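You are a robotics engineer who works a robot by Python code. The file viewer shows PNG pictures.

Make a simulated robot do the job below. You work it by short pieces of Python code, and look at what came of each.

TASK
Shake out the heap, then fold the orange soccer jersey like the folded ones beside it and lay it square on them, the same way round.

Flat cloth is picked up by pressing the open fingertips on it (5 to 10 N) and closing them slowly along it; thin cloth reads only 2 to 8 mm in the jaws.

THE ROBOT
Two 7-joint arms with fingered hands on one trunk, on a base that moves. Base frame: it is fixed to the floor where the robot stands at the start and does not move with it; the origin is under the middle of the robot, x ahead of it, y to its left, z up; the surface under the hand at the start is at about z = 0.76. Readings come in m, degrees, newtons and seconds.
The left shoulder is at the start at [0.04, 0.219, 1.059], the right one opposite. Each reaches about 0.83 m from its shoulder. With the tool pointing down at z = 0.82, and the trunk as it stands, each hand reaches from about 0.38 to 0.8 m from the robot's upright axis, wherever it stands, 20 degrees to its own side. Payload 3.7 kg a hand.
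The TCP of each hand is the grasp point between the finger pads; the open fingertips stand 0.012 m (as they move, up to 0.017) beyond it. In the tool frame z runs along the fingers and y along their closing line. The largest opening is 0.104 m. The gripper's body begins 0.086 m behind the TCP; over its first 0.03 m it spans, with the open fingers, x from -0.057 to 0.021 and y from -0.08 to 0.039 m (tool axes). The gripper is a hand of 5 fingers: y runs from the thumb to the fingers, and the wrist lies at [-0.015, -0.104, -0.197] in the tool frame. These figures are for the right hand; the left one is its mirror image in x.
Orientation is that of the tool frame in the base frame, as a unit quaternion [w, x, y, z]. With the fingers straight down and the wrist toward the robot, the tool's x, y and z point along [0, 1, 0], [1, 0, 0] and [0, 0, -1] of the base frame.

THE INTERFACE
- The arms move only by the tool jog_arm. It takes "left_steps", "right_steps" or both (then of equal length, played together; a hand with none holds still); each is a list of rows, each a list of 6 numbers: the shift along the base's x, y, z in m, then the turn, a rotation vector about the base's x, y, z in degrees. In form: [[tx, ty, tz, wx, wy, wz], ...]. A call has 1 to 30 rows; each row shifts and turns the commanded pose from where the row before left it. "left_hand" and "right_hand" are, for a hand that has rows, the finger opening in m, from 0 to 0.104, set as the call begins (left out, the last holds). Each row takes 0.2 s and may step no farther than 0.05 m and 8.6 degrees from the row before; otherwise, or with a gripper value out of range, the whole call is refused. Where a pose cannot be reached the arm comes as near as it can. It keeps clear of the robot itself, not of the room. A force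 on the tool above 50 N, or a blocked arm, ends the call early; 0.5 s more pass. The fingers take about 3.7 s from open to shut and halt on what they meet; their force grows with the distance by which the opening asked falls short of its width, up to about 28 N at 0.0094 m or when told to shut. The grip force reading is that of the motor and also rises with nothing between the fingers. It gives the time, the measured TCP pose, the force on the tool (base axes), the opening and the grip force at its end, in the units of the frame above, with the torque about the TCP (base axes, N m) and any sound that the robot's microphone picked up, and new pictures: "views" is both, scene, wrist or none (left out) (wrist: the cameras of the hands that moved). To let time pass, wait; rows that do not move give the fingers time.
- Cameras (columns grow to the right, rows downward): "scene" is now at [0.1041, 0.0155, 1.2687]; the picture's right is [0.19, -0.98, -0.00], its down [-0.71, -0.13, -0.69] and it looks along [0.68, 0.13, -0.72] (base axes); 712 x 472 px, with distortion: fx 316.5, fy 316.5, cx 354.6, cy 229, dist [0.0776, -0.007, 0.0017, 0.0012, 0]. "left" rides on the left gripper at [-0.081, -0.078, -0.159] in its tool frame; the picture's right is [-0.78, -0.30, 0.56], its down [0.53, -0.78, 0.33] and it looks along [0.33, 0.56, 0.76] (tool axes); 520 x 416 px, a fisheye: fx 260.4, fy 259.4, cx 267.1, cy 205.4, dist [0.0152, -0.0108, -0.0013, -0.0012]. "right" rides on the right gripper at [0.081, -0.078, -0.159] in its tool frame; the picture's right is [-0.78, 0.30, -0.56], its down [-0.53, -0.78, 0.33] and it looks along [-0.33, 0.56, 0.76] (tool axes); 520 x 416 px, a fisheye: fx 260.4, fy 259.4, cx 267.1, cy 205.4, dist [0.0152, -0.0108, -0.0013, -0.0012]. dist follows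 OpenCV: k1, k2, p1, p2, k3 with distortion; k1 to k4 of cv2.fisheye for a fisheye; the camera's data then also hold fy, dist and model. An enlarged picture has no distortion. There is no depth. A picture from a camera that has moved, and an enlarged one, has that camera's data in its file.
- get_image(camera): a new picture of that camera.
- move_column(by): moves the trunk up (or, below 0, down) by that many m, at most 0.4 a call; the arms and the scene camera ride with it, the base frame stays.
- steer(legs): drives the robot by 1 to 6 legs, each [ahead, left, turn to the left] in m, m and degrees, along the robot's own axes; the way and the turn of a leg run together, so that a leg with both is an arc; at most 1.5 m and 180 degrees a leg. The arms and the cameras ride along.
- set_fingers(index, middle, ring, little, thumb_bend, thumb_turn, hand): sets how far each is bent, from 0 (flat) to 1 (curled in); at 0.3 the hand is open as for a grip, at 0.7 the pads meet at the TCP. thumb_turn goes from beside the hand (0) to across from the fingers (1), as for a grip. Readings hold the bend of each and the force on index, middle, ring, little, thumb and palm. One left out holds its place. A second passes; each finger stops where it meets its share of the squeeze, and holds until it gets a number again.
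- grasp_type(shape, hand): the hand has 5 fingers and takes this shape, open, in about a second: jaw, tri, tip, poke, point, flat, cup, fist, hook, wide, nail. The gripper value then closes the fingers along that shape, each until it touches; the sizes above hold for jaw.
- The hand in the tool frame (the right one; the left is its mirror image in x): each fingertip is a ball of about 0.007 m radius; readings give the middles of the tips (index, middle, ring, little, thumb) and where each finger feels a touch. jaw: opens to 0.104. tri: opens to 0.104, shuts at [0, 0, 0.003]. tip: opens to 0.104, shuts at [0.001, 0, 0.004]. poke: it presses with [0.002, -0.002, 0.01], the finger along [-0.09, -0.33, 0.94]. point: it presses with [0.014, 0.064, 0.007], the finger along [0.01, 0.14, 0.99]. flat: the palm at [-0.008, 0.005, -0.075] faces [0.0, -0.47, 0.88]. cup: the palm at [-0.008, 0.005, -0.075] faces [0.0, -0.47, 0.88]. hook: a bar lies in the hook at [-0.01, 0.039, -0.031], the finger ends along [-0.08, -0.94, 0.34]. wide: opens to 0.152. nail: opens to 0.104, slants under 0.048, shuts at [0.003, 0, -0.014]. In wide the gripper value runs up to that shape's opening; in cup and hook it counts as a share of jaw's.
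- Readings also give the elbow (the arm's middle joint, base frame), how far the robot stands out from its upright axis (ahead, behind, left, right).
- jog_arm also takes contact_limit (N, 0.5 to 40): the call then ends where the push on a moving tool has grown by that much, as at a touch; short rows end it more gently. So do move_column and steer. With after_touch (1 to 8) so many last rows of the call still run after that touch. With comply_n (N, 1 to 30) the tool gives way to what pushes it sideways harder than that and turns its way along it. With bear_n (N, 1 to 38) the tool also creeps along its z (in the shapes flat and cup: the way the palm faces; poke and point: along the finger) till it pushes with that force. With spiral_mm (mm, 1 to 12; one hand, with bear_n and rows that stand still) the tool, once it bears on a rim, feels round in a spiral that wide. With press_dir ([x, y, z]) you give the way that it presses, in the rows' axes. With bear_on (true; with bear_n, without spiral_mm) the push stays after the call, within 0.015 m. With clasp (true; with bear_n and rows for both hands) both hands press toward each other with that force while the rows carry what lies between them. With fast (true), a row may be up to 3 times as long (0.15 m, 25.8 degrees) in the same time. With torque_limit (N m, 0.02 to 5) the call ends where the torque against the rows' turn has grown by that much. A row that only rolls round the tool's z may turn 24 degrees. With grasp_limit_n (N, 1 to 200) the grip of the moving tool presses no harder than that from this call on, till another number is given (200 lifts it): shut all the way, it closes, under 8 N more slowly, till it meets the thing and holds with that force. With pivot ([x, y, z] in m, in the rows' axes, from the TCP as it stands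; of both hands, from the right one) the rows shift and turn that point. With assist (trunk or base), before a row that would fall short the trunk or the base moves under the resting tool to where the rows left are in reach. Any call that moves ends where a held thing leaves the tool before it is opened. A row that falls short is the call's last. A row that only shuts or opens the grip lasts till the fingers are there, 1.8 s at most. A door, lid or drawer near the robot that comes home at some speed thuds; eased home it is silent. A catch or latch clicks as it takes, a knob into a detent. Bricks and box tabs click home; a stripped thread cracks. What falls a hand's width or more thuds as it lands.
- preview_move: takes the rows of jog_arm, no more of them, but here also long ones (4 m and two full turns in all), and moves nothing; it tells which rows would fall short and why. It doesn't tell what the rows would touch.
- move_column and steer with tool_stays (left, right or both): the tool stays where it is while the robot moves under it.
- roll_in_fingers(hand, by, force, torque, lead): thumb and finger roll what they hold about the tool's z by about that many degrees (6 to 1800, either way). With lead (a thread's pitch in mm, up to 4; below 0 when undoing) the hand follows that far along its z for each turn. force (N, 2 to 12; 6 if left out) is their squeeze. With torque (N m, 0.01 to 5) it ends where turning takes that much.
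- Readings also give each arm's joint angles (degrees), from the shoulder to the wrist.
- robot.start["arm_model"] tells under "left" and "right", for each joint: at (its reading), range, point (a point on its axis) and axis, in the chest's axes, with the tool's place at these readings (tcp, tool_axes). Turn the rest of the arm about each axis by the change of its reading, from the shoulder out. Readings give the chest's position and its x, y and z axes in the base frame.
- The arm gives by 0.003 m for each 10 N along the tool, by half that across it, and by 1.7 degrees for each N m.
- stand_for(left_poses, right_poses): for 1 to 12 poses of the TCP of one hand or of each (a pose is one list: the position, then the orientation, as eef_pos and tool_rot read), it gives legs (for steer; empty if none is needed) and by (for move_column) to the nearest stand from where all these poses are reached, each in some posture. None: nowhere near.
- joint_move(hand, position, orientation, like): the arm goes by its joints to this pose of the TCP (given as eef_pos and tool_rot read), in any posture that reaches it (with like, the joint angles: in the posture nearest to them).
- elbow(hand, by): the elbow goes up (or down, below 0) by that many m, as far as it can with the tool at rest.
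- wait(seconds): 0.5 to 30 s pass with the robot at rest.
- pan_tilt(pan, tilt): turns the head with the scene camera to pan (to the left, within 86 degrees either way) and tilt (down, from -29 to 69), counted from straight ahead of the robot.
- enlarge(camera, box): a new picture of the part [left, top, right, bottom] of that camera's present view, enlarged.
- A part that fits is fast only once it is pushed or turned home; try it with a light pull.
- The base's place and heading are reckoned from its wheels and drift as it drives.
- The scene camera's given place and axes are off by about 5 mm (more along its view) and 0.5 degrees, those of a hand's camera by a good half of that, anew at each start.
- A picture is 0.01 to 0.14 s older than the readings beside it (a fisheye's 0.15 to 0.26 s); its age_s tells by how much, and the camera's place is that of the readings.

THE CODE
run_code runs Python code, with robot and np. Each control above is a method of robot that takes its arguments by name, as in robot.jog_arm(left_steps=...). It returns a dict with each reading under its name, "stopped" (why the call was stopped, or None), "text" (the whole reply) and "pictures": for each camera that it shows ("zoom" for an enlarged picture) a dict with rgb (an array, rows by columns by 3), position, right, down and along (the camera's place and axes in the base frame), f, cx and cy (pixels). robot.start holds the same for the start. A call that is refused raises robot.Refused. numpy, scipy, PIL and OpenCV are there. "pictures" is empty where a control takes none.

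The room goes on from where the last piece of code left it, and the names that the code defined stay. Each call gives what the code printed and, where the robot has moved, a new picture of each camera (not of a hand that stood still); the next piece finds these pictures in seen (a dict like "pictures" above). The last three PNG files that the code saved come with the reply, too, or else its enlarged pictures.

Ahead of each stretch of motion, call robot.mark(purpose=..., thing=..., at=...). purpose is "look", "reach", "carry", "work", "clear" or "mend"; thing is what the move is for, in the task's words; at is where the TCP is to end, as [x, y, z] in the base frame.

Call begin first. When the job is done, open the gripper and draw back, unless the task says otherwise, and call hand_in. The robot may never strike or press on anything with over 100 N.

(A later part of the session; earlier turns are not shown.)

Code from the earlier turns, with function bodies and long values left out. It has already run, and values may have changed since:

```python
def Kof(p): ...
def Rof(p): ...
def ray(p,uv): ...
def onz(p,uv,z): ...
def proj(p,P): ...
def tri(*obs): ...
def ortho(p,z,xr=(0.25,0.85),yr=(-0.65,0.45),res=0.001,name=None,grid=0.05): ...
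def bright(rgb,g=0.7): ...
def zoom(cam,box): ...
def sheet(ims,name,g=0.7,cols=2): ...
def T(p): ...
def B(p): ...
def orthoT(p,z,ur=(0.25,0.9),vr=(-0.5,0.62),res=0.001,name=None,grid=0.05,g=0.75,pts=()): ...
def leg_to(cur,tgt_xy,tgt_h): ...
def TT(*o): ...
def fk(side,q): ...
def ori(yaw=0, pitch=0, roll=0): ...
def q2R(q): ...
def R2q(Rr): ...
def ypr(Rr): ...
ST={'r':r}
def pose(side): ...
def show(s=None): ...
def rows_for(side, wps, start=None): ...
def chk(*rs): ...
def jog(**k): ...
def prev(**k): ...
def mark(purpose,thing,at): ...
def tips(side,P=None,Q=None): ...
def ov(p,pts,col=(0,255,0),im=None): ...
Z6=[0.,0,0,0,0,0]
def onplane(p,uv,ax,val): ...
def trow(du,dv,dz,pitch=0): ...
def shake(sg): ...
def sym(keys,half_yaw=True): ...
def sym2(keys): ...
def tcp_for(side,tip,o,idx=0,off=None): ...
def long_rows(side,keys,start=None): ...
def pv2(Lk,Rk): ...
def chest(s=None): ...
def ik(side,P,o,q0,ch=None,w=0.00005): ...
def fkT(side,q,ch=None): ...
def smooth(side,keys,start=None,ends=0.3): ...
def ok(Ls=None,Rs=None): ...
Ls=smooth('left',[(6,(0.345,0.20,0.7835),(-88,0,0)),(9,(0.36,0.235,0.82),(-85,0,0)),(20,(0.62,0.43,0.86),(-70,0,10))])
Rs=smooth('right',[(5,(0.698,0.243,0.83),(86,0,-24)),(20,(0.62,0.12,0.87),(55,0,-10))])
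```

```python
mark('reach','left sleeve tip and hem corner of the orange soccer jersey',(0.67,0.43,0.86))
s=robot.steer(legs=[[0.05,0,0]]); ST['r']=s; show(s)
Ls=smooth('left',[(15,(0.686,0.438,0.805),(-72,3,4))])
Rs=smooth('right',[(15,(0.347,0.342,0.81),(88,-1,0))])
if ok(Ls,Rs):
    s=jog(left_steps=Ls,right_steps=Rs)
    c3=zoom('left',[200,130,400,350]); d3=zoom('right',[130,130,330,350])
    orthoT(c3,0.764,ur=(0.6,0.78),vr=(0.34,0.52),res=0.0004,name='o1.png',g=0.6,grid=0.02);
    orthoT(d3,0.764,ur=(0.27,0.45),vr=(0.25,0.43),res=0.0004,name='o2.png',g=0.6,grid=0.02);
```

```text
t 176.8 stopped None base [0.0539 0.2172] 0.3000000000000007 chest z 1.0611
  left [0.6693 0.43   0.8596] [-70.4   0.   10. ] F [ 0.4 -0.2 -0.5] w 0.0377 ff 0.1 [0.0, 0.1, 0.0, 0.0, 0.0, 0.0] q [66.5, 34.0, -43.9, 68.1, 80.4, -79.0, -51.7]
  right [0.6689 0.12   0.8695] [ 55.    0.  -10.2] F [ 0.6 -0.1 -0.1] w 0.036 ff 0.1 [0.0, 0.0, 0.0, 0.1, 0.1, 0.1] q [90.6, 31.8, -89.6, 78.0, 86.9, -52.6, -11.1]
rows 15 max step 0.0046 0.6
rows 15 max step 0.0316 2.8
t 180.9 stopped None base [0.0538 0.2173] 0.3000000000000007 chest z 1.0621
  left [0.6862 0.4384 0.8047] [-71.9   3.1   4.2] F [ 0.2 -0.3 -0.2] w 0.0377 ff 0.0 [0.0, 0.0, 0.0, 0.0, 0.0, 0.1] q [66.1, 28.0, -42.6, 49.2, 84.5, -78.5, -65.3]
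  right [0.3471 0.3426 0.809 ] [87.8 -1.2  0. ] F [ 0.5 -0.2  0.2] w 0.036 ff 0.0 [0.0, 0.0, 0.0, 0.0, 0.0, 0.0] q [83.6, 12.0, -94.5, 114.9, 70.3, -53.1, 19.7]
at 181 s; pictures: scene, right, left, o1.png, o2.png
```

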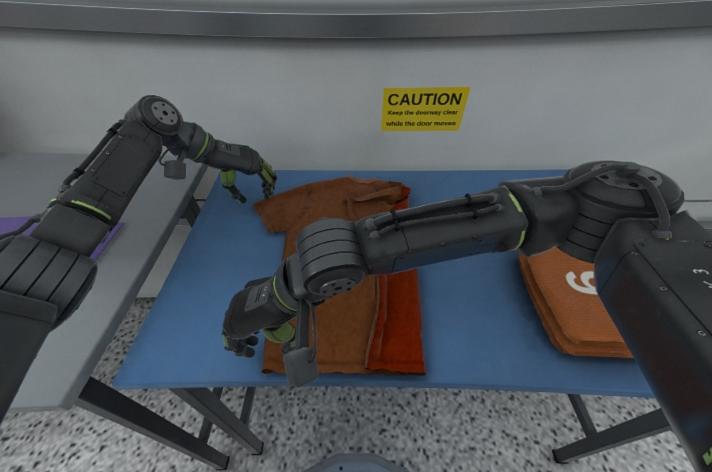

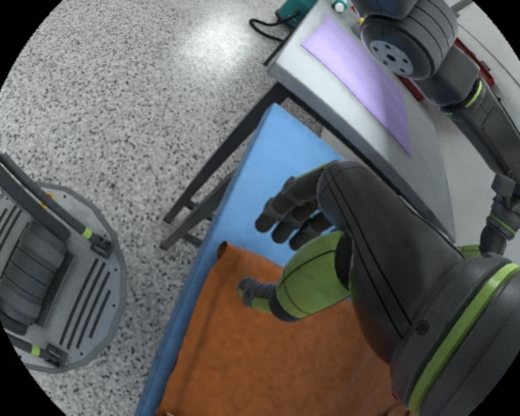

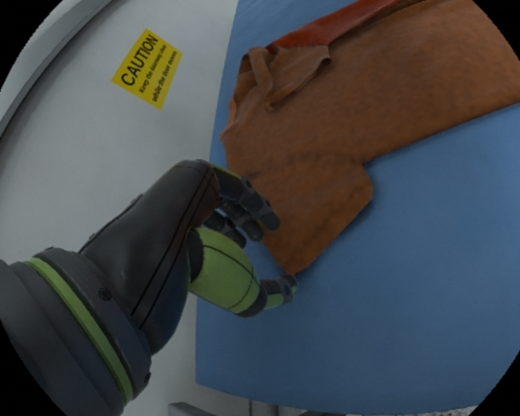

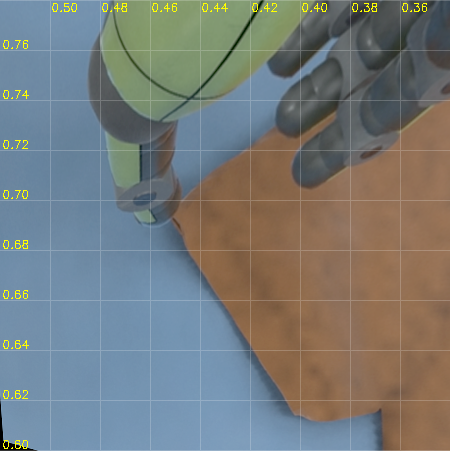

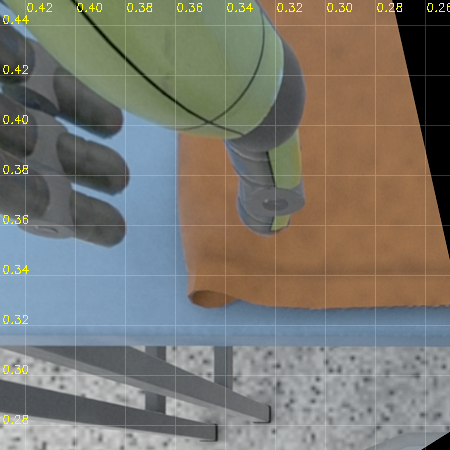

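```python
oC=(-78,3,4); oH=(88,-1,0)
Ls=smooth('left',[(4,(0.692,0.439,0.7745),oC)])
Rs=smooth('right',[(4,(0.346,0.346,0.7745),oH)])
if ok(Ls,Rs):
    mark('reach','left sleeve tip and hem corner of the orange soccer jersey',(0.692,0.439,0.773))
    s=jog(left_steps=Ls,right_steps=Rs)
    s=jog(left_steps=[Z6]*2,right_steps=[Z6]*2,bear_n=7)
    s=jog(left_steps=[Z6]*7,right_steps=[Z6]*7,bear_n=7,left_hand=0,right_hand=0)
    print(s['left_fingertips'],s['right_fingertips'])
    c3=zoom('left',[220,180,360,320]); d3=zoom('right',[170,180,310,320])
    sheet([c3['rgb'],d3['rgb']],'a.png',0.6,cols=2)
    S11=robot.get_image(camera='scene')['pictures']['scene']
    orthoT(S11,0.767,ur=(0.28,0.88),vr=(-0.0,0.55),name='o1.png');
```

```text
rows 4 max step 0.0088 1.8
rows 4 max step 0.01 0.1
t 182.1 stopped None base [0.0538 0.2173] 0.3000000000000007 chest z 1.0616
  left [0.6915 0.4384 0.7756] [-78.1   2.9   4. ] F [-0.1 -0.1  0.7] w 0.0379 ff 0.1 [0.0, 0.0, 0.0, 0.1, 0.7, 0.0] q [68.4, 22.9, -43.0, 35.3, 85.6, -80.3, -79.1]
  right [0.3458 0.3456 0.7745] [88.4 -0.8  0.1] F [ 0.3 -0.2  0.1] w 0.036 ff 0.2 [0.0, 0.1, 0.0, 0.0, 0.0, 0.0] q [80.3, 11.5, -98.1, 113.1, 66.0, -49.8, 19.2]
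t 182.8 stopped None base [0.0538 0.2173] 0.3000000000000007 chest z 1.0616
  left [0.6917 0.4385 0.7753] [-78.    2.7   4.1] F [-0.5  0.6  5.4] w 0.0379 ff 0.0 [0.0, 0.0, 0.0, 0.0, 5.3, 0.1] q [68.6, 22.6, -43.0, 34.6, 85.4, -80.2, -79.4]
  right [0.3456 0.3453 0.7713] [88.4 -0.7 -0. ] F [-0.1 -0.4  5.1] w 0.0365 ff 0.1 [0.1, 0.0, 0.1, 0.0, 0.1, 0.0] q [79.9, 11.5, -98.4, 112.8, 65.5, -49.5, 19.0]
t 186.3 stopped None base [0.0538 0.2173] 0.3000000000000007 chest z 1.0616
  left [0.6919 0.4373 0.7752] [-78.1   3.    4.2] F [0.4 0.7 6.8] w 0.0 ff 28.4 [0.1, 0.0, 0.0, 0.0, 1.4, 0.1] q [68.5, 22.6, -42.8, 34.6, 85.5, -80.1, -79.6]
  right [0.3458 0.3459 0.7717] [88.4 -0.6  0. ] F [ 0.4 -1.   7. ] w 0.0 ff 27.5 [0.1, 1.1, 0.1, 0.0, 0.0, 0.1] q [79.8, 11.4, -98.3, 112.7, 65.5, -49.5, 19.0]
[[-0.0056, 0.0016, 0.0044], [0.0127, 0.0009, 0.0054], [0.0274, -0.0008, 0.0001], [0.0433, 0.0007, -0.0121], [-0.0002, -0.0065, 0.0038]] [[0.0062, 0.0043, 0.0055], [-0.0126, 0.0015, 0.0048], [-0.0271, 0.0004, 0.0007], [-0.0434, 0.0006, -0.0112], [-0.0008, -0.0073, 0.0032]]
at 187 s; pictures: scene, right, left, a.png, o1.png
```

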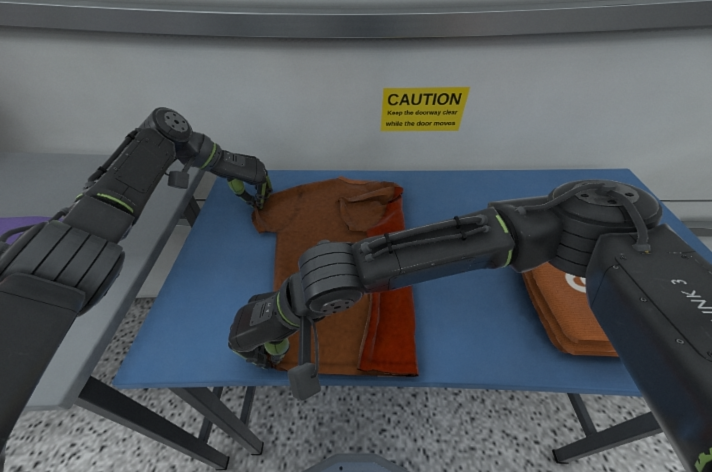

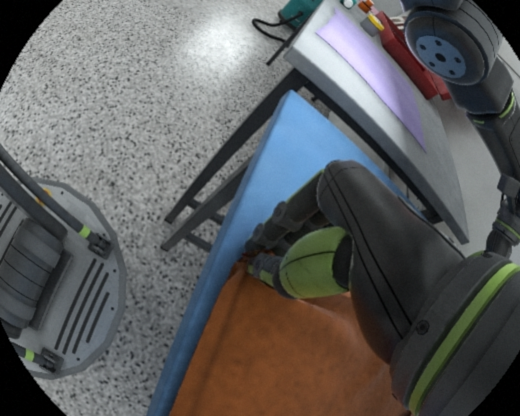

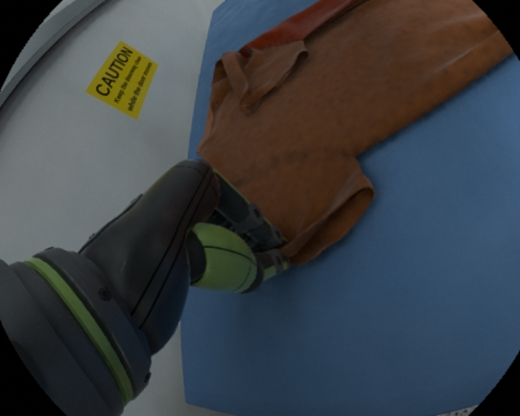

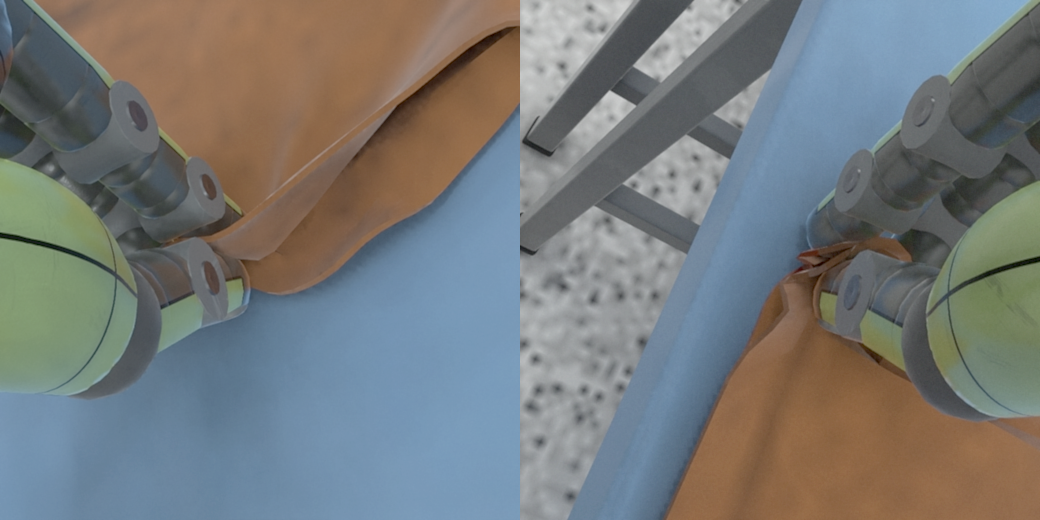

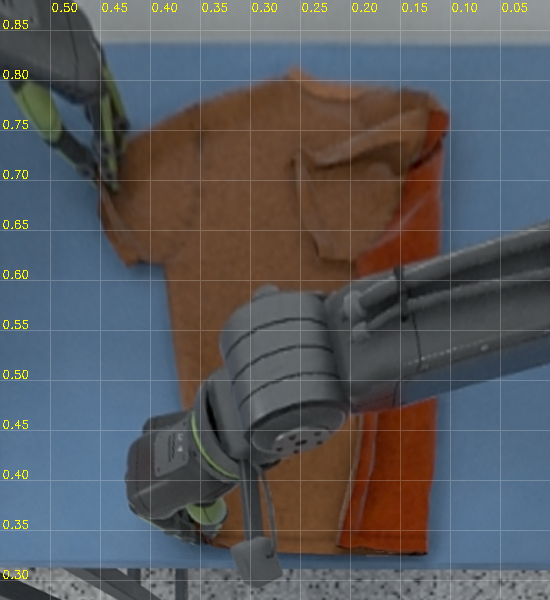

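```python
Ls=smooth('left',[(4,(0.693,0.385,0.838),(-82,2,8)),(8,(0.695,0.318,0.885),(-86,0,12)),(12,(0.697,0.25,0.858),(-90,0,15)),(16,(0.70,0.208,0.803),(-92,0,17))])
Rs=smooth('right',[(4,(0.346,0.332,0.792),(88,0,0)),(8,(0.346,0.312,0.808),(88,0,0)),(12,(0.346,0.302,0.80),(88,0,0)),(16,(0.346,0.299,0.784),(88,0,0))])
if ok(Ls,Rs):
    mark('work','fold the left side of the orange soccer jersey',(0.70,0.208,0.803))
    s=jog(left_steps=Ls,right_steps=Rs)
    S11=robot.get_image(camera='scene')['pictures']['scene']
    L11=robot.get_image(camera='left')['pictures']['left']
    orthoT(S11,0.768,ur=(0.25,0.88),vr=(-0.05,0.5),name='o1.png');
    orthoT(L11,0.768,ur=(0.25,0.88),vr=(-0.05,0.5),name='o2.png');
    d3=zoom('right',[160,170,340,350]); sheet([d3['rgb']],'a.png',0.6,cols=1)
```

```text
rows 16 max step 0.023 1.6
rows 16 max step 0.0076 0.2
t 191.9 stopped None base [0.0538 0.2173] 0.3000000000000007 chest z 1.0619
  left [0.6998 0.2084 0.7982] [-91.6  -0.1  16.6] F [ 0.2 -0.6 -0.8] w 0.0 ff 27.7 [0.1, 0.0, 0.0, 0.0, 0.1, 0.0] q [70.2, 3.5, -51.0, 42.3, 76.2, -68.4, -72.1]
  right [0.3459 0.2981 0.7806] [87.9 -0.3  0.2] F [ 0.3 -0.5  0.4] w 0.0 ff 28.0 [0.0, 0.0, 0.0, 0.1, 0.1, 0.0] q [80.4, 20.7, -97.6, 120.4, 66.4, -49.6, 17.2]
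at 192 s; pictures: scene, right, left, o1.png, o2.png, a.png
```

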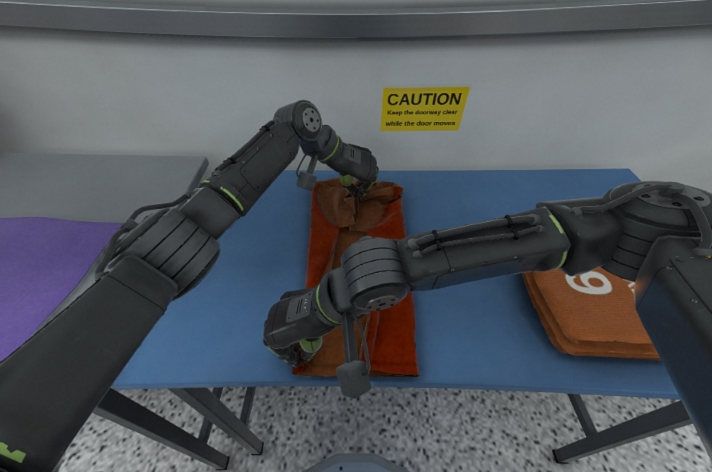

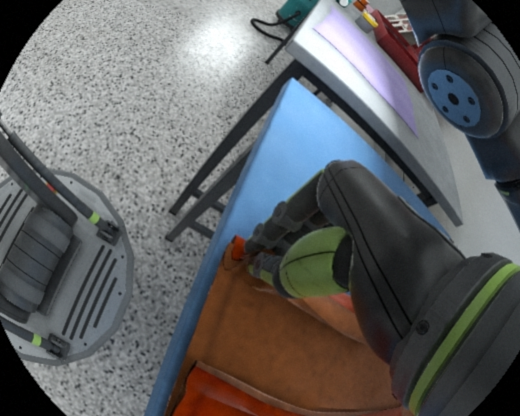

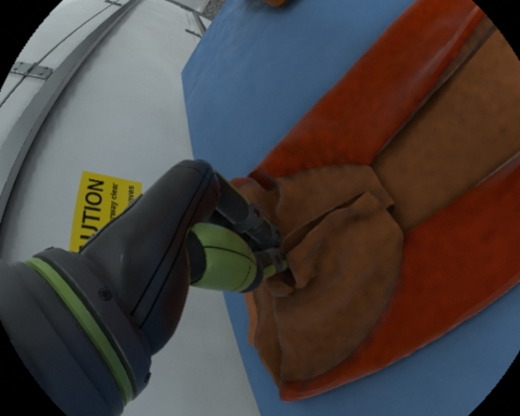

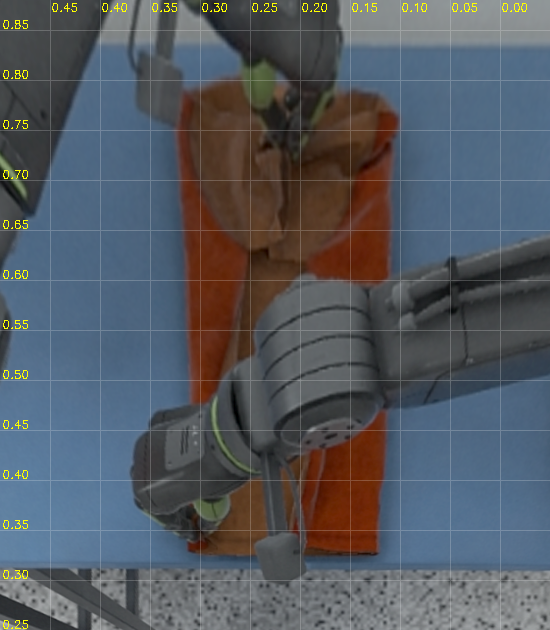

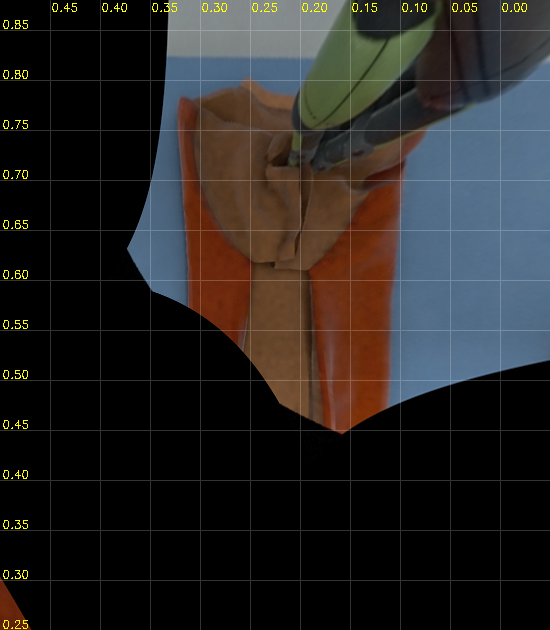

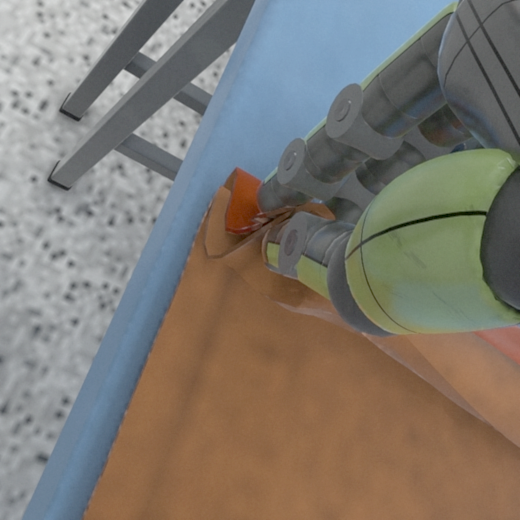

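```python
Ls=smooth('left',[(5,(0.698,0.178,0.797),(-92,0,17))])
Rs=smooth('right',[(5,(0.346,0.292,0.782),(88,0,0))])
mark('work','fold the left side of the orange soccer jersey',(0.698,0.178,0.797))
s=jog(left_steps=Ls,right_steps=Rs)
Ls=smooth('left',[(7,(0.698,0.162,0.795),(-92,0,17))],ends=0.5)
Rs=smooth('right',[(7,(0.346,0.275,0.782),(88,0,0))],ends=0.5)
mark('clear','left side of the orange soccer jersey',(0.698,0.162,0.795))
s=jog(left_steps=Ls,right_steps=Rs,left_hand=0.036,right_hand=0.036)
S11=robot.get_image(camera='scene')['pictures']['scene']
orthoT(S11,0.768,ur=(0.25,0.88),vr=(-0.05,0.5),name='o1.png');
c3=zoom('left',[200,170,400,410]); d3=zoom('right',[160,170,340,350]); a3=zoom('scene',[270,310,370,385])
sheet([c3['rgb'],d3['rgb'],a3['rgb']],'a.png',0.65,cols=2)
```

```text
t 194.0 stopped None base [0.0538 0.2173] 0.3000000000000007 chest z 1.0619
  left [0.6982 0.1782 0.797 ] [-92.1  -0.1  16.9] F [-0.3 -0.1 -0.7] w 0.0 ff 28.1 [0.1, 0.0, 0.0, 0.1, 0.1, 0.1] q [71.0, -0.6, -51.3, 38.7, 75.2, -66.7, -72.2]
  right [0.3461 0.2922 0.7816] [87.9  0.3 -0.2] F [ 0.9 -0.2  0.2] w 0.0 ff 28.3 [0.0, 0.0, 0.1, 0.0, 0.1, 0.1] q [80.2, 22.1, -97.6, 121.6, 65.7, -49.2, 17.1]
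t 195.9 stopped None base [0.0538 0.2173] 0.3000000000000007 chest z 1.0611
  left [0.6979 0.1623 0.7943] [-92.1  -0.1  16.9] F [ 0.1 -0.4 -0.8] w 0.0326 ff 4.2 [0.1, 0.0, 0.0, 0.0, 0.0, 0.0] q [73.6, -1.8, -59.2, 35.8, 82.3, -63.0, -71.8]
  right [0.346  0.2745 0.783 ] [87.9 -0.2 -0.2] F [ 0.6 -0.4  0.2] w 0.036 ff 0.1 [0.0, 0.1, 0.0, 0.0, 0.0, 0.0] q [80.8, 25.3, -97.8, 123.7, 67.0, -49.2, 15.5]
at 196 s; pictures: scene, right, left, o1.png, a.png
```

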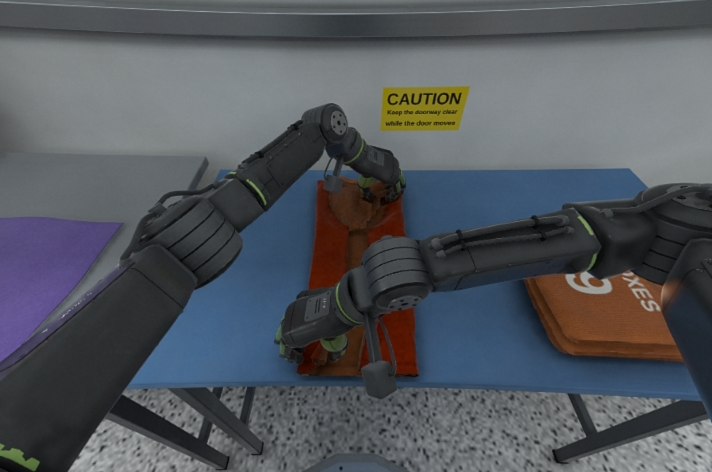

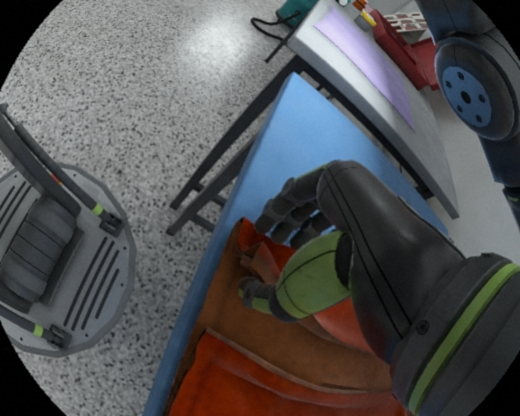

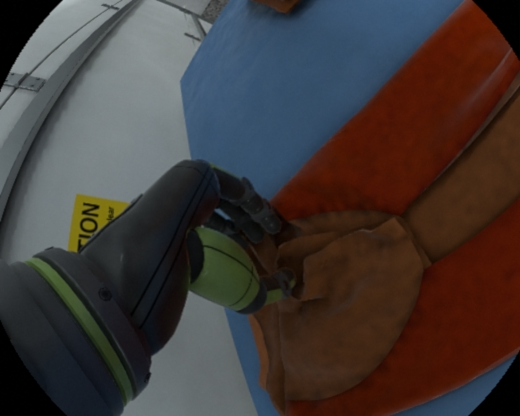

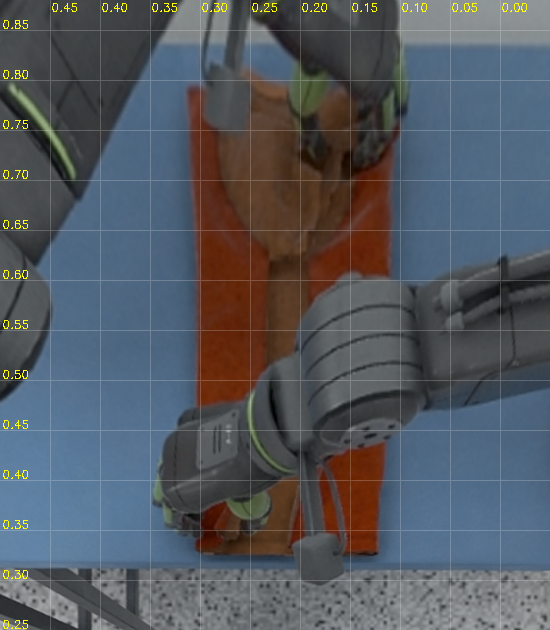

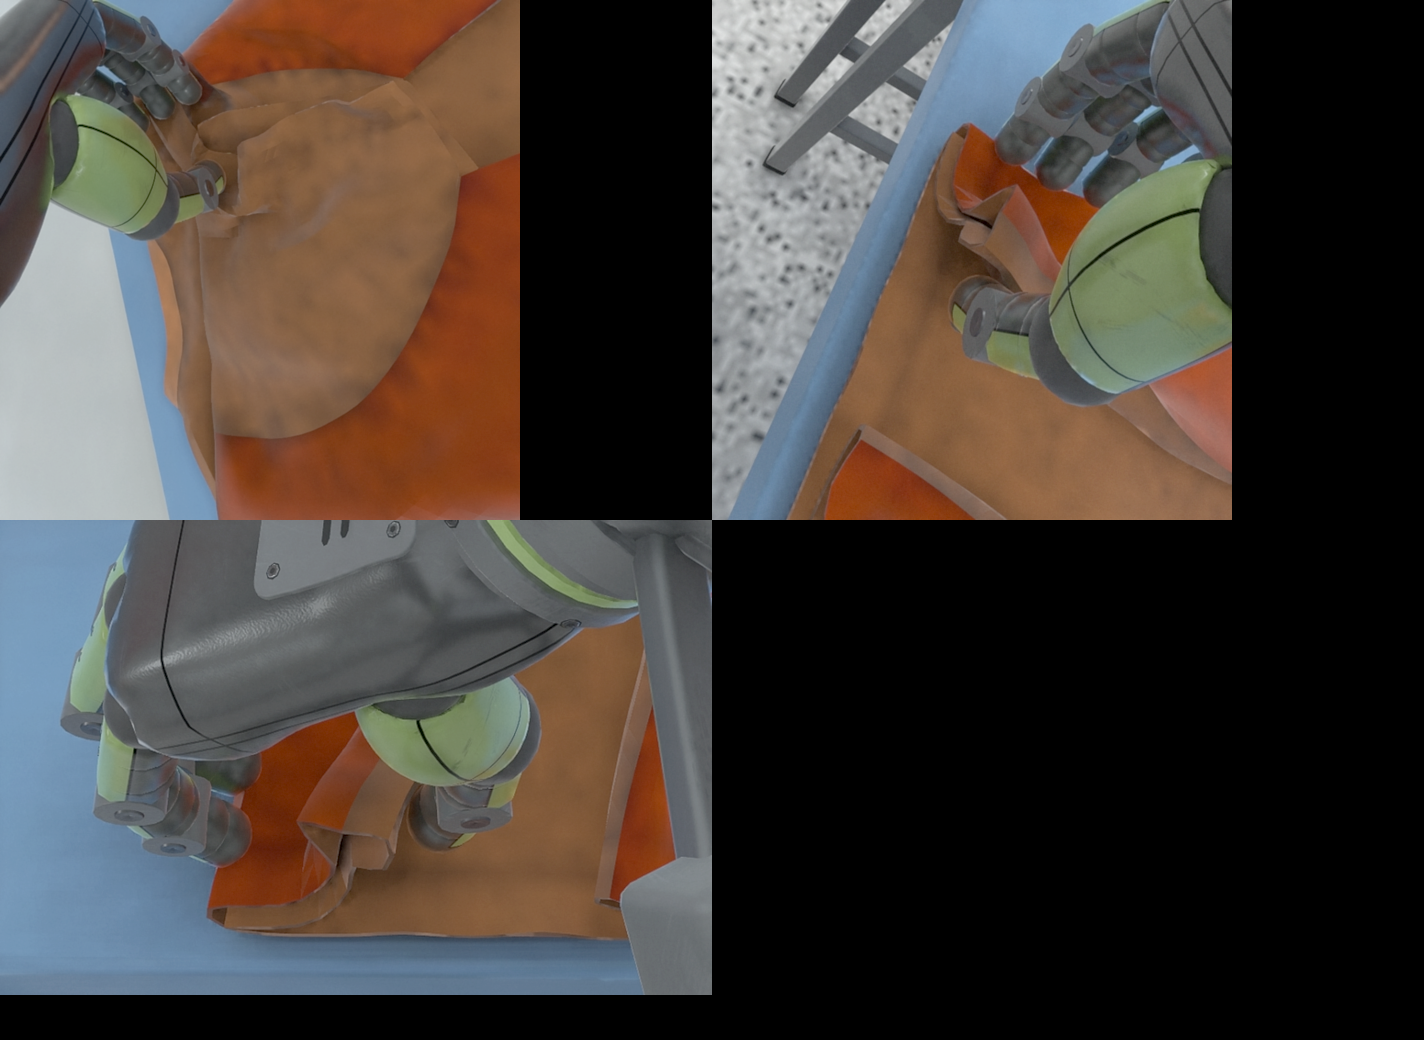

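```python
Ls=smooth('left',[(4,(0.697,0.165,0.835),(-90,0,16)),(10,(0.69,0.25,0.87),(-65,3,8)),(21,(0.69,0.33,0.86),(-28,5,-3))])
Rs=smooth('right',[(2,(0.344,0.266,0.787),(88,0,0)),(7,(0.344,0.218,0.785),(88,0,0)),(10,(0.36,0.195,0.825),(84,0,0)),(21,(0.67,0.08,0.86),(28,5,3))])
if ok(Ls,Rs):
    mark('reach','shoulders of the orange soccer jersey',(0.69,0.33,0.86))
    s=jog(left_steps=Ls,right_steps=Rs)
    S15=robot.get_image(camera='scene')['pictures']['scene']
    L15=robot.get_image(camera='left')['pictures']['left'];R15=robot.get_image(camera='right')['pictures']['right']
    orthoT(S15,0.768,ur=(0.28,0.86),vr=(0.0,0.42),res=0.0007,name='o1.png');
    c3=zoom('left',[260,80,460,280]); d3=zoom('right',[90,80,290,280])
    orthoT(c3,0.77,ur=(0.66,0.86),vr=(0.06,0.36),res=0.0005,name='o2.png',g=0.6,grid=0.02);
    orthoT(d3,0.77,ur=(0.66,0.86),vr=(0.06,0.36),res=0.0005,name='o3.png',g=0.6,grid=0.02);
```

```text
rows 21 max step 0.0197 5.5
rows 21 max step 0.038 6.4
t 197.1 stopped stopped in row 4 (left hand): the held thing left the tool; the commanded pose is now the measured one base [0.0538 0.2173] 0.3000000000000007 chest z 1.0611
  left [0.6969 0.1634 0.8263] [-90.8   0.2  16.5] F [ 0.4 -0.6 -0.5] w 0.0365 ff 0.0 [0.1, 0.0, 0.0, 0.0, 0.0, 0.0] q [75.8, -0.6, -58.6, 39.2, 81.6, -65.5, -67.0]
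  right [0.3442 0.258  0.7861] [88.3 -0.   0.2] F [ 0.6 -0.1  0.2] w 0.036 ff 0.0 [0.0, 0.0, 0.0, 0.0, 0.0, 0.0] q [81.2, 28.6, -97.8, 125.7, 68.7, -48.7, 13.5]
at 197 s; pictures: scene, right, left, o1.png, o2.png, o3.png
```

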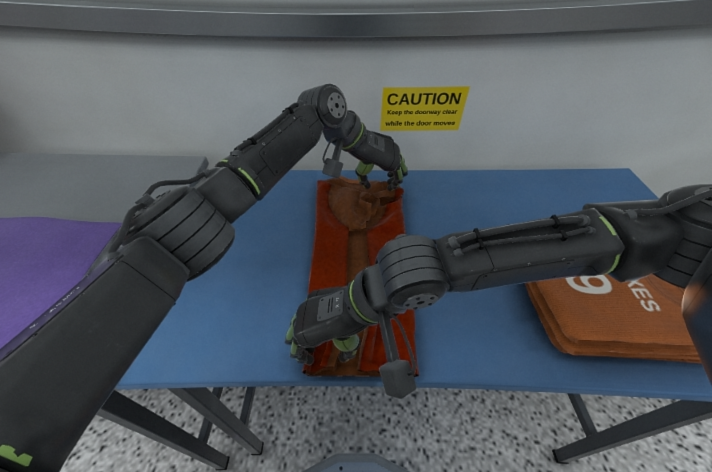

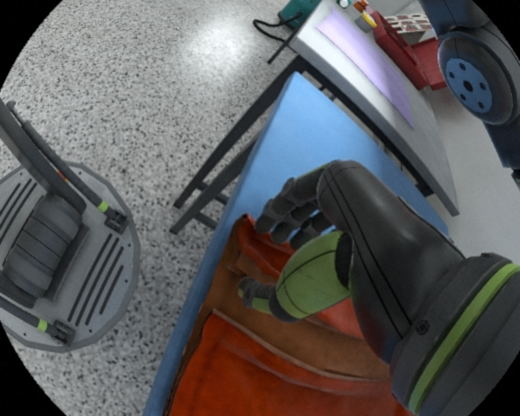

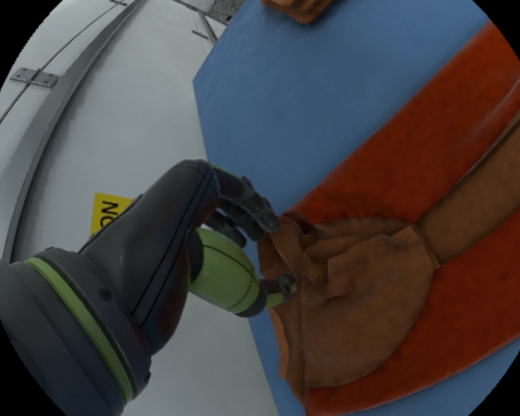

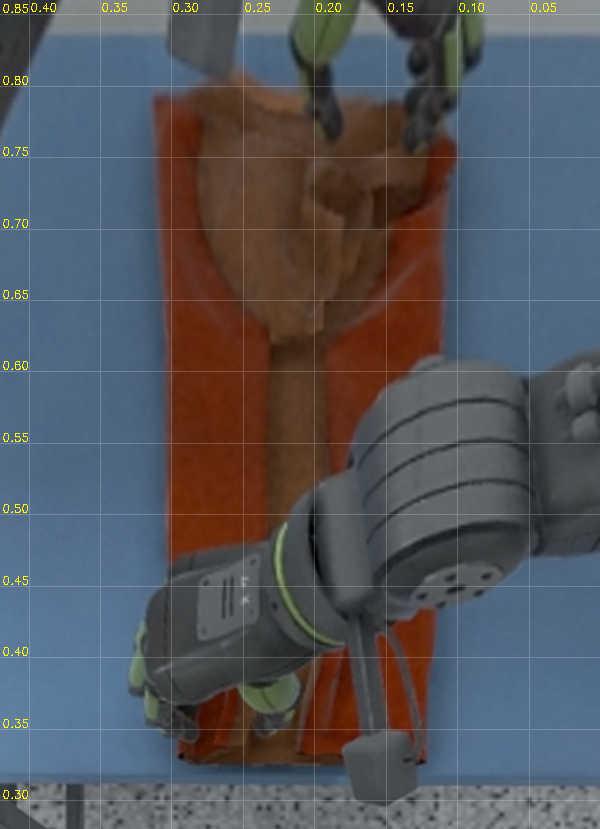

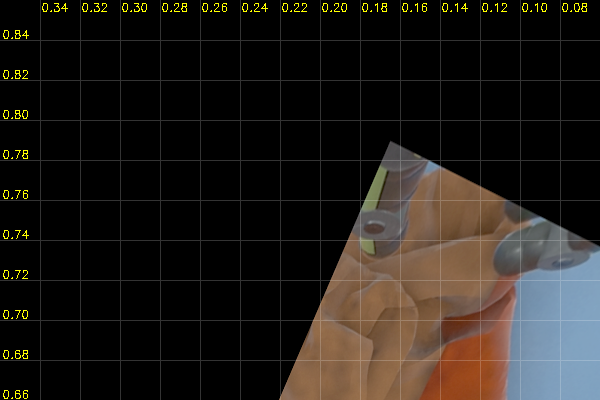

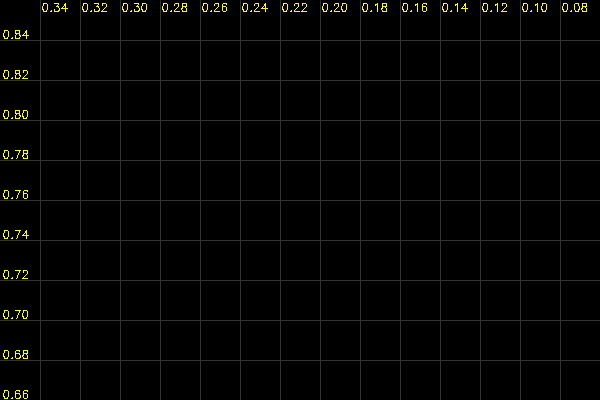

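```python
Ls=smooth('left',[(6,(0.69,0.24,0.87),(-65,3,8)),(15,(0.69,0.33,0.86),(-28,5,-3))])
Rs=smooth('right',[(3,(0.346,0.245,0.82),(86,0,0)),(15,(0.67,0.08,0.86),(28,5,3))])
if ok(Ls,Rs):
    mark('reach','shoulders of the orange soccer jersey',(0.69,0.33,0.86))
    s=jog(left_steps=Ls,right_steps=Rs)
    S15=robot.get_image(camera='scene')['pictures']['scene']
    orthoT(S15,0.768,ur=(0.28,0.86),vr=(0.0,0.42),res=0.0007,name='o1.png');
    c3=zoom('left',[250,60,450,260]); d3=zoom('right',[100,60,300,260])
    orthoT(c3,0.77,ur=(0.66,0.86),vr=(0.06,0.36),res=0.0005,name='o2.png',g=0.6,grid=0.02);
    orthoT(d3,0.77,ur=(0.66,0.86),vr=(0.06,0.36),res=0.0005,name='o3.png',g=0.6,grid=0.02);
```

```text
rows 15 max step 0.0173 5.1
rows 15 max step 0.0405 6.3
t 200.6 stopped None base [0.0538 0.2173] 0.3000000000000007 chest z 1.0598
  left [0.6894 0.3299 0.8599] [-28.1   5.   -3. ] F [ 0.  -0.1 -0.2] w 0.0367 ff 0.0 [0.0, 0.1, 0.0, 0.0, 0.0, 0.0] q [69.0, 28.8, -56.2, 77.5, 60.1, -65.6, 12.5]
  right [0.67   0.0801 0.8594] [27.8  4.9  3.1] F [ 0.4 -0.4  0. ] w 0.036 ff 0.0 [0.0, 0.0, 0.1, 0.1, 0.0, 0.1] q [88.1, 39.7, -89.3, 84.1, 77.0, -48.5, 22.0]
at 201 s; pictures: scene, right, left, o1.png, o2.png, o3.png
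```

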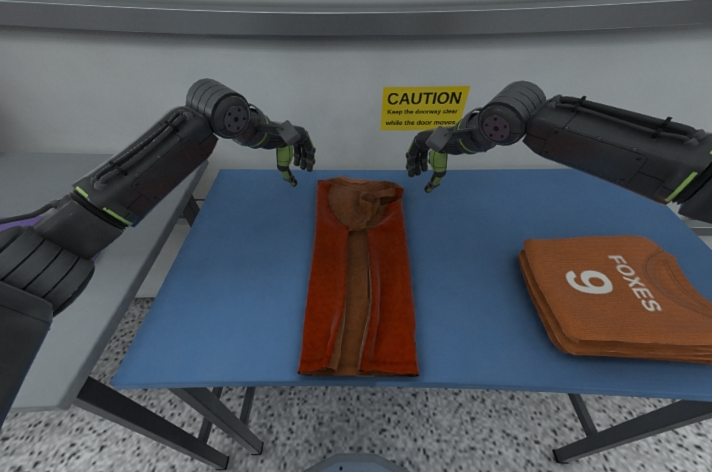

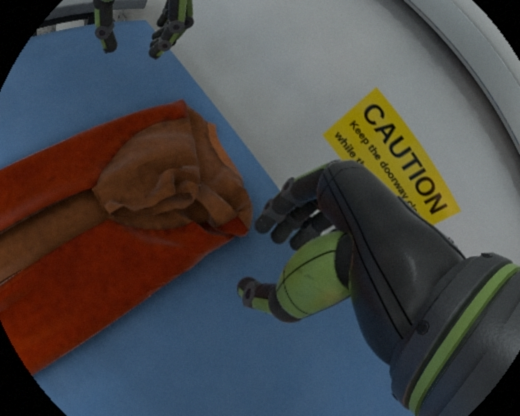

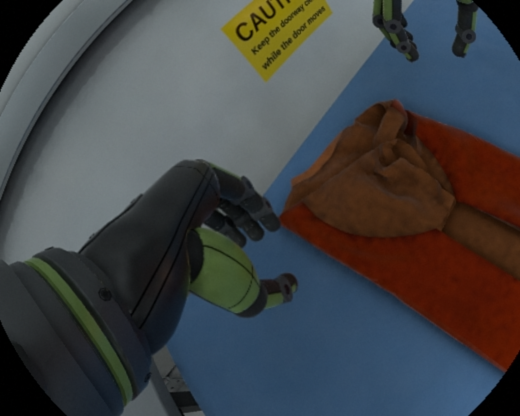

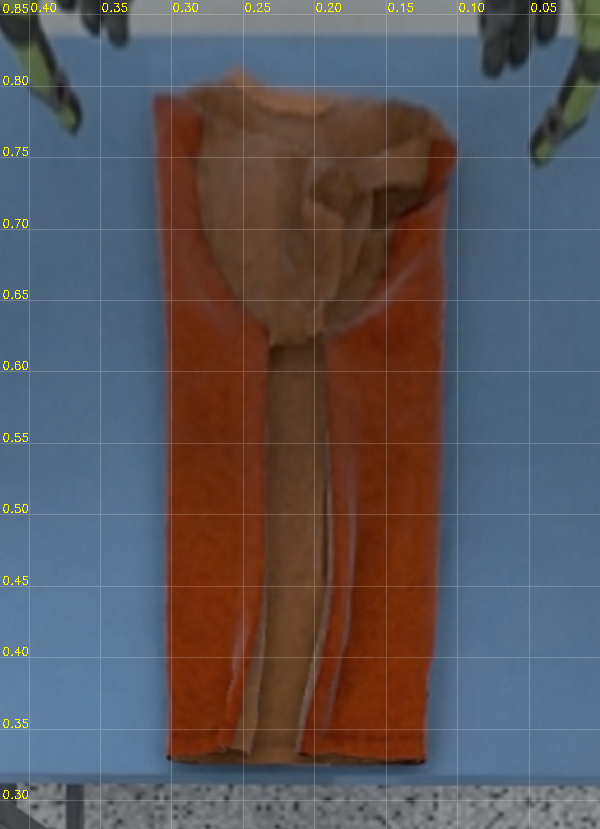

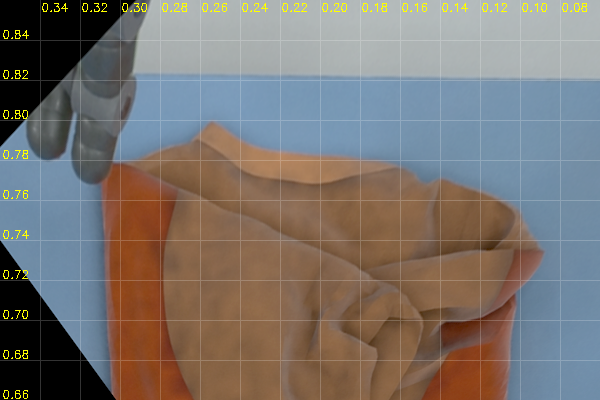

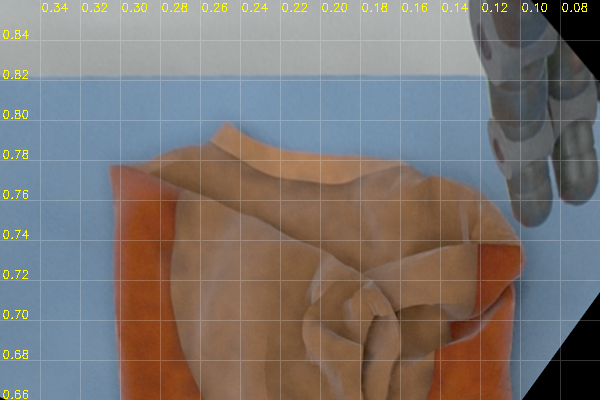

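```python
oL=(-27,-2,-2); oR=(27,-4,2)
Ls=smooth('left',[(6,(0.762,0.281,0.805),oL),(9,(0.766,0.278,0.778),oL)])
Rs=smooth('right',[(6,(0.746,0.130,0.808),oR),(9,(0.750,0.133,0.779),oR)])
if ok(Ls,Rs):
    mark('reach','shoulders of the orange soccer jersey',(0.766,0.278,0.776))
    s=jog(left_steps=Ls,right_steps=Rs,left_hand=0.043,right_hand=0.054)
    c3=zoom('left',[220,170,380,330]); d3=zoom('right',[150,170,310,330])
    sheet([c3['rgb'],d3['rgb']],'a.png',0.6,cols=2)
```

```text
rows 9 max step 0.0213 1.6
rows 9 max step 0.0217 2.0
t 203.5 stopped None base [0.0538 0.2173] 0.3000000000000007 chest z 1.0602
  left [0.7678 0.2782 0.7782] [-27.1  -2.   -1.9] F [-0.2  0.2  0.3] w 0.0432 ff 0.0 [0.0, 0.0, 0.1, 0.0, 0.0, 0.1] q [77.2, -1.2, -56.4, 19.3, 63.0, -54.0, -12.3]
  right [0.7498 0.1333 0.7791] [27.2 -4.   1.7] F [ 0.5 -0.5  0.4] w 0.0528 ff 0.0 [0.1, 0.0, 0.1, 0.0, 0.0, 0.0] q [81.5, 9.9, -86.2, 35.9, 85.6, -51.5, -1.4]
at 204 s; pictures: scene, right, left, a.png
```

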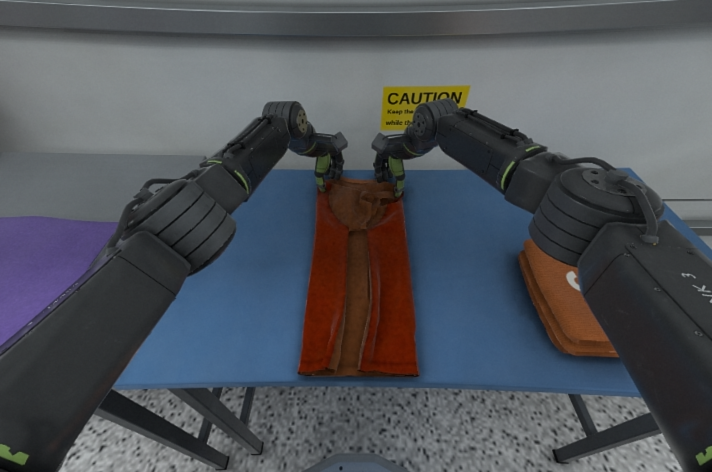

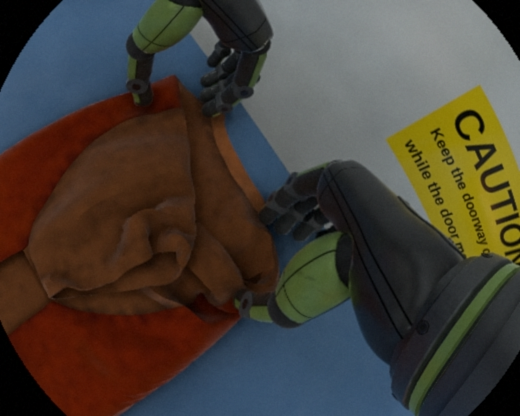

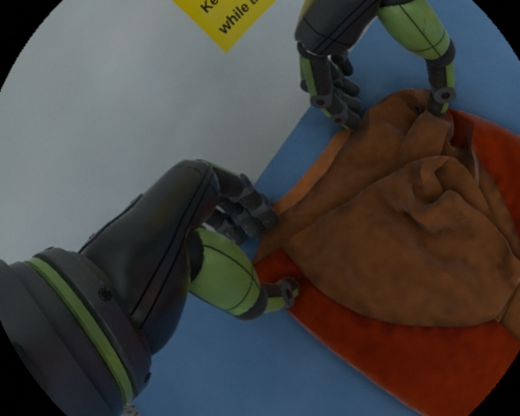

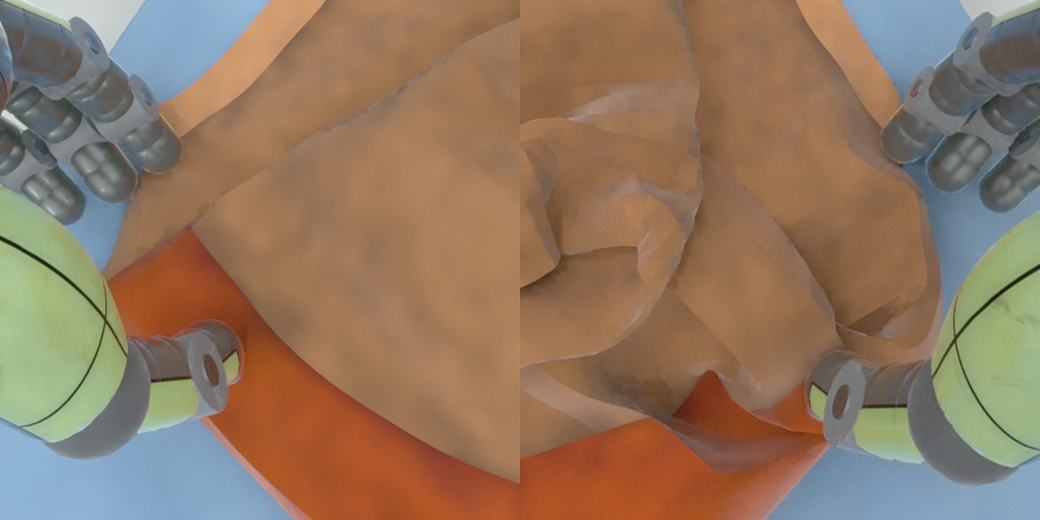

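```python
Ls=smooth('left',[(2,(0.768,0.278,0.7755),oL)])+[Z6]
Rs=smooth('right',[(2,(0.750,0.133,0.776),oR)])+[Z6]
s=jog(left_steps=Ls,right_steps=Rs,bear_n=7)
s=jog(left_steps=[Z6]*10,right_steps=[Z6]*10,bear_n=7,left_hand=0,right_hand=0)
print(s['left_fingertips'],s['right_fingertips'])
c3=zoom('left',[220,170,380,330]); d3=zoom('right',[150,170,310,330])
sheet([c3['rgb'],d3['rgb']],'a.png',0.6,cols=2)
S16=robot.get_image(camera='scene')['pictures']['scene']
orthoT(S16,0.768,ur=(0.28,0.86),vr=(0.0,0.42),res=0.0007,name='o1.png');
```

```text
t 204.6 stopped None base [0.0538 0.2173] 0.3000000000000007 chest z 1.0603
  left [0.767  0.2774 0.7766] [-26.6  -1.6  -2.1] F [-0.3  0.1  8.5] w 0.041 ff 0.1 [0.0, 0.0, 0.0, 0.0, 0.0, 0.0] q [77.0, -1.5, -56.2, 18.7, 62.9, -53.3, -12.2]
  right [0.7496 0.1335 0.774 ] [26.7 -3.4  2.2] F [ 0.5 -0.3  7.7] w 0.0528 ff 0.0 [0.0, 0.8, 0.0, 0.0, 0.0, 0.1] q [80.7, 9.6, -85.6, 35.0, 85.6, -50.5, -1.7]
t 209.5 stopped None base [0.0538 0.2173] 0.3000000000000007 chest z 1.0602
  left [0.7666 0.2773 0.7765] [-26.6  -1.8  -2.1] F [-0.3 -0.5  6.2] w 0.0 ff 28.3 [0.1, 0.0, 0.0, 0.0, 0.0, 0.0] q [77.1, -1.6, -56.1, 18.5, 62.8, -53.5, -12.2]
  right [0.7491 0.1339 0.7736] [26.7 -3.9  2.2] F [-0.5  0.   7. ] w 0.0 ff 28.4 [0.1, 0.0, 0.0, 0.0, 0.0, 0.0] q [80.7, 9.3, -85.5, 34.4, 85.6, -51.0, -1.9]
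[[-0.0061, 0.0027, 0.0039], [0.0071, 0.0034, 0.0038], [0.0275, 0.0001, -0.0005], [0.0432, 0.0002, -0.0119], [-0.0003, -0.0112, 0.0025]] [[0.0055, -0.0011, 0.0025], [-0.0114, 0.0001, 0.004], [-0.0276, 0.0007, -0.0001], [-0.0434, 0.001, -0.0118], [-0.0003, -0.0158, 0.002]]
at 210 s; pictures: scene, right, left, a.png, o1.png
```

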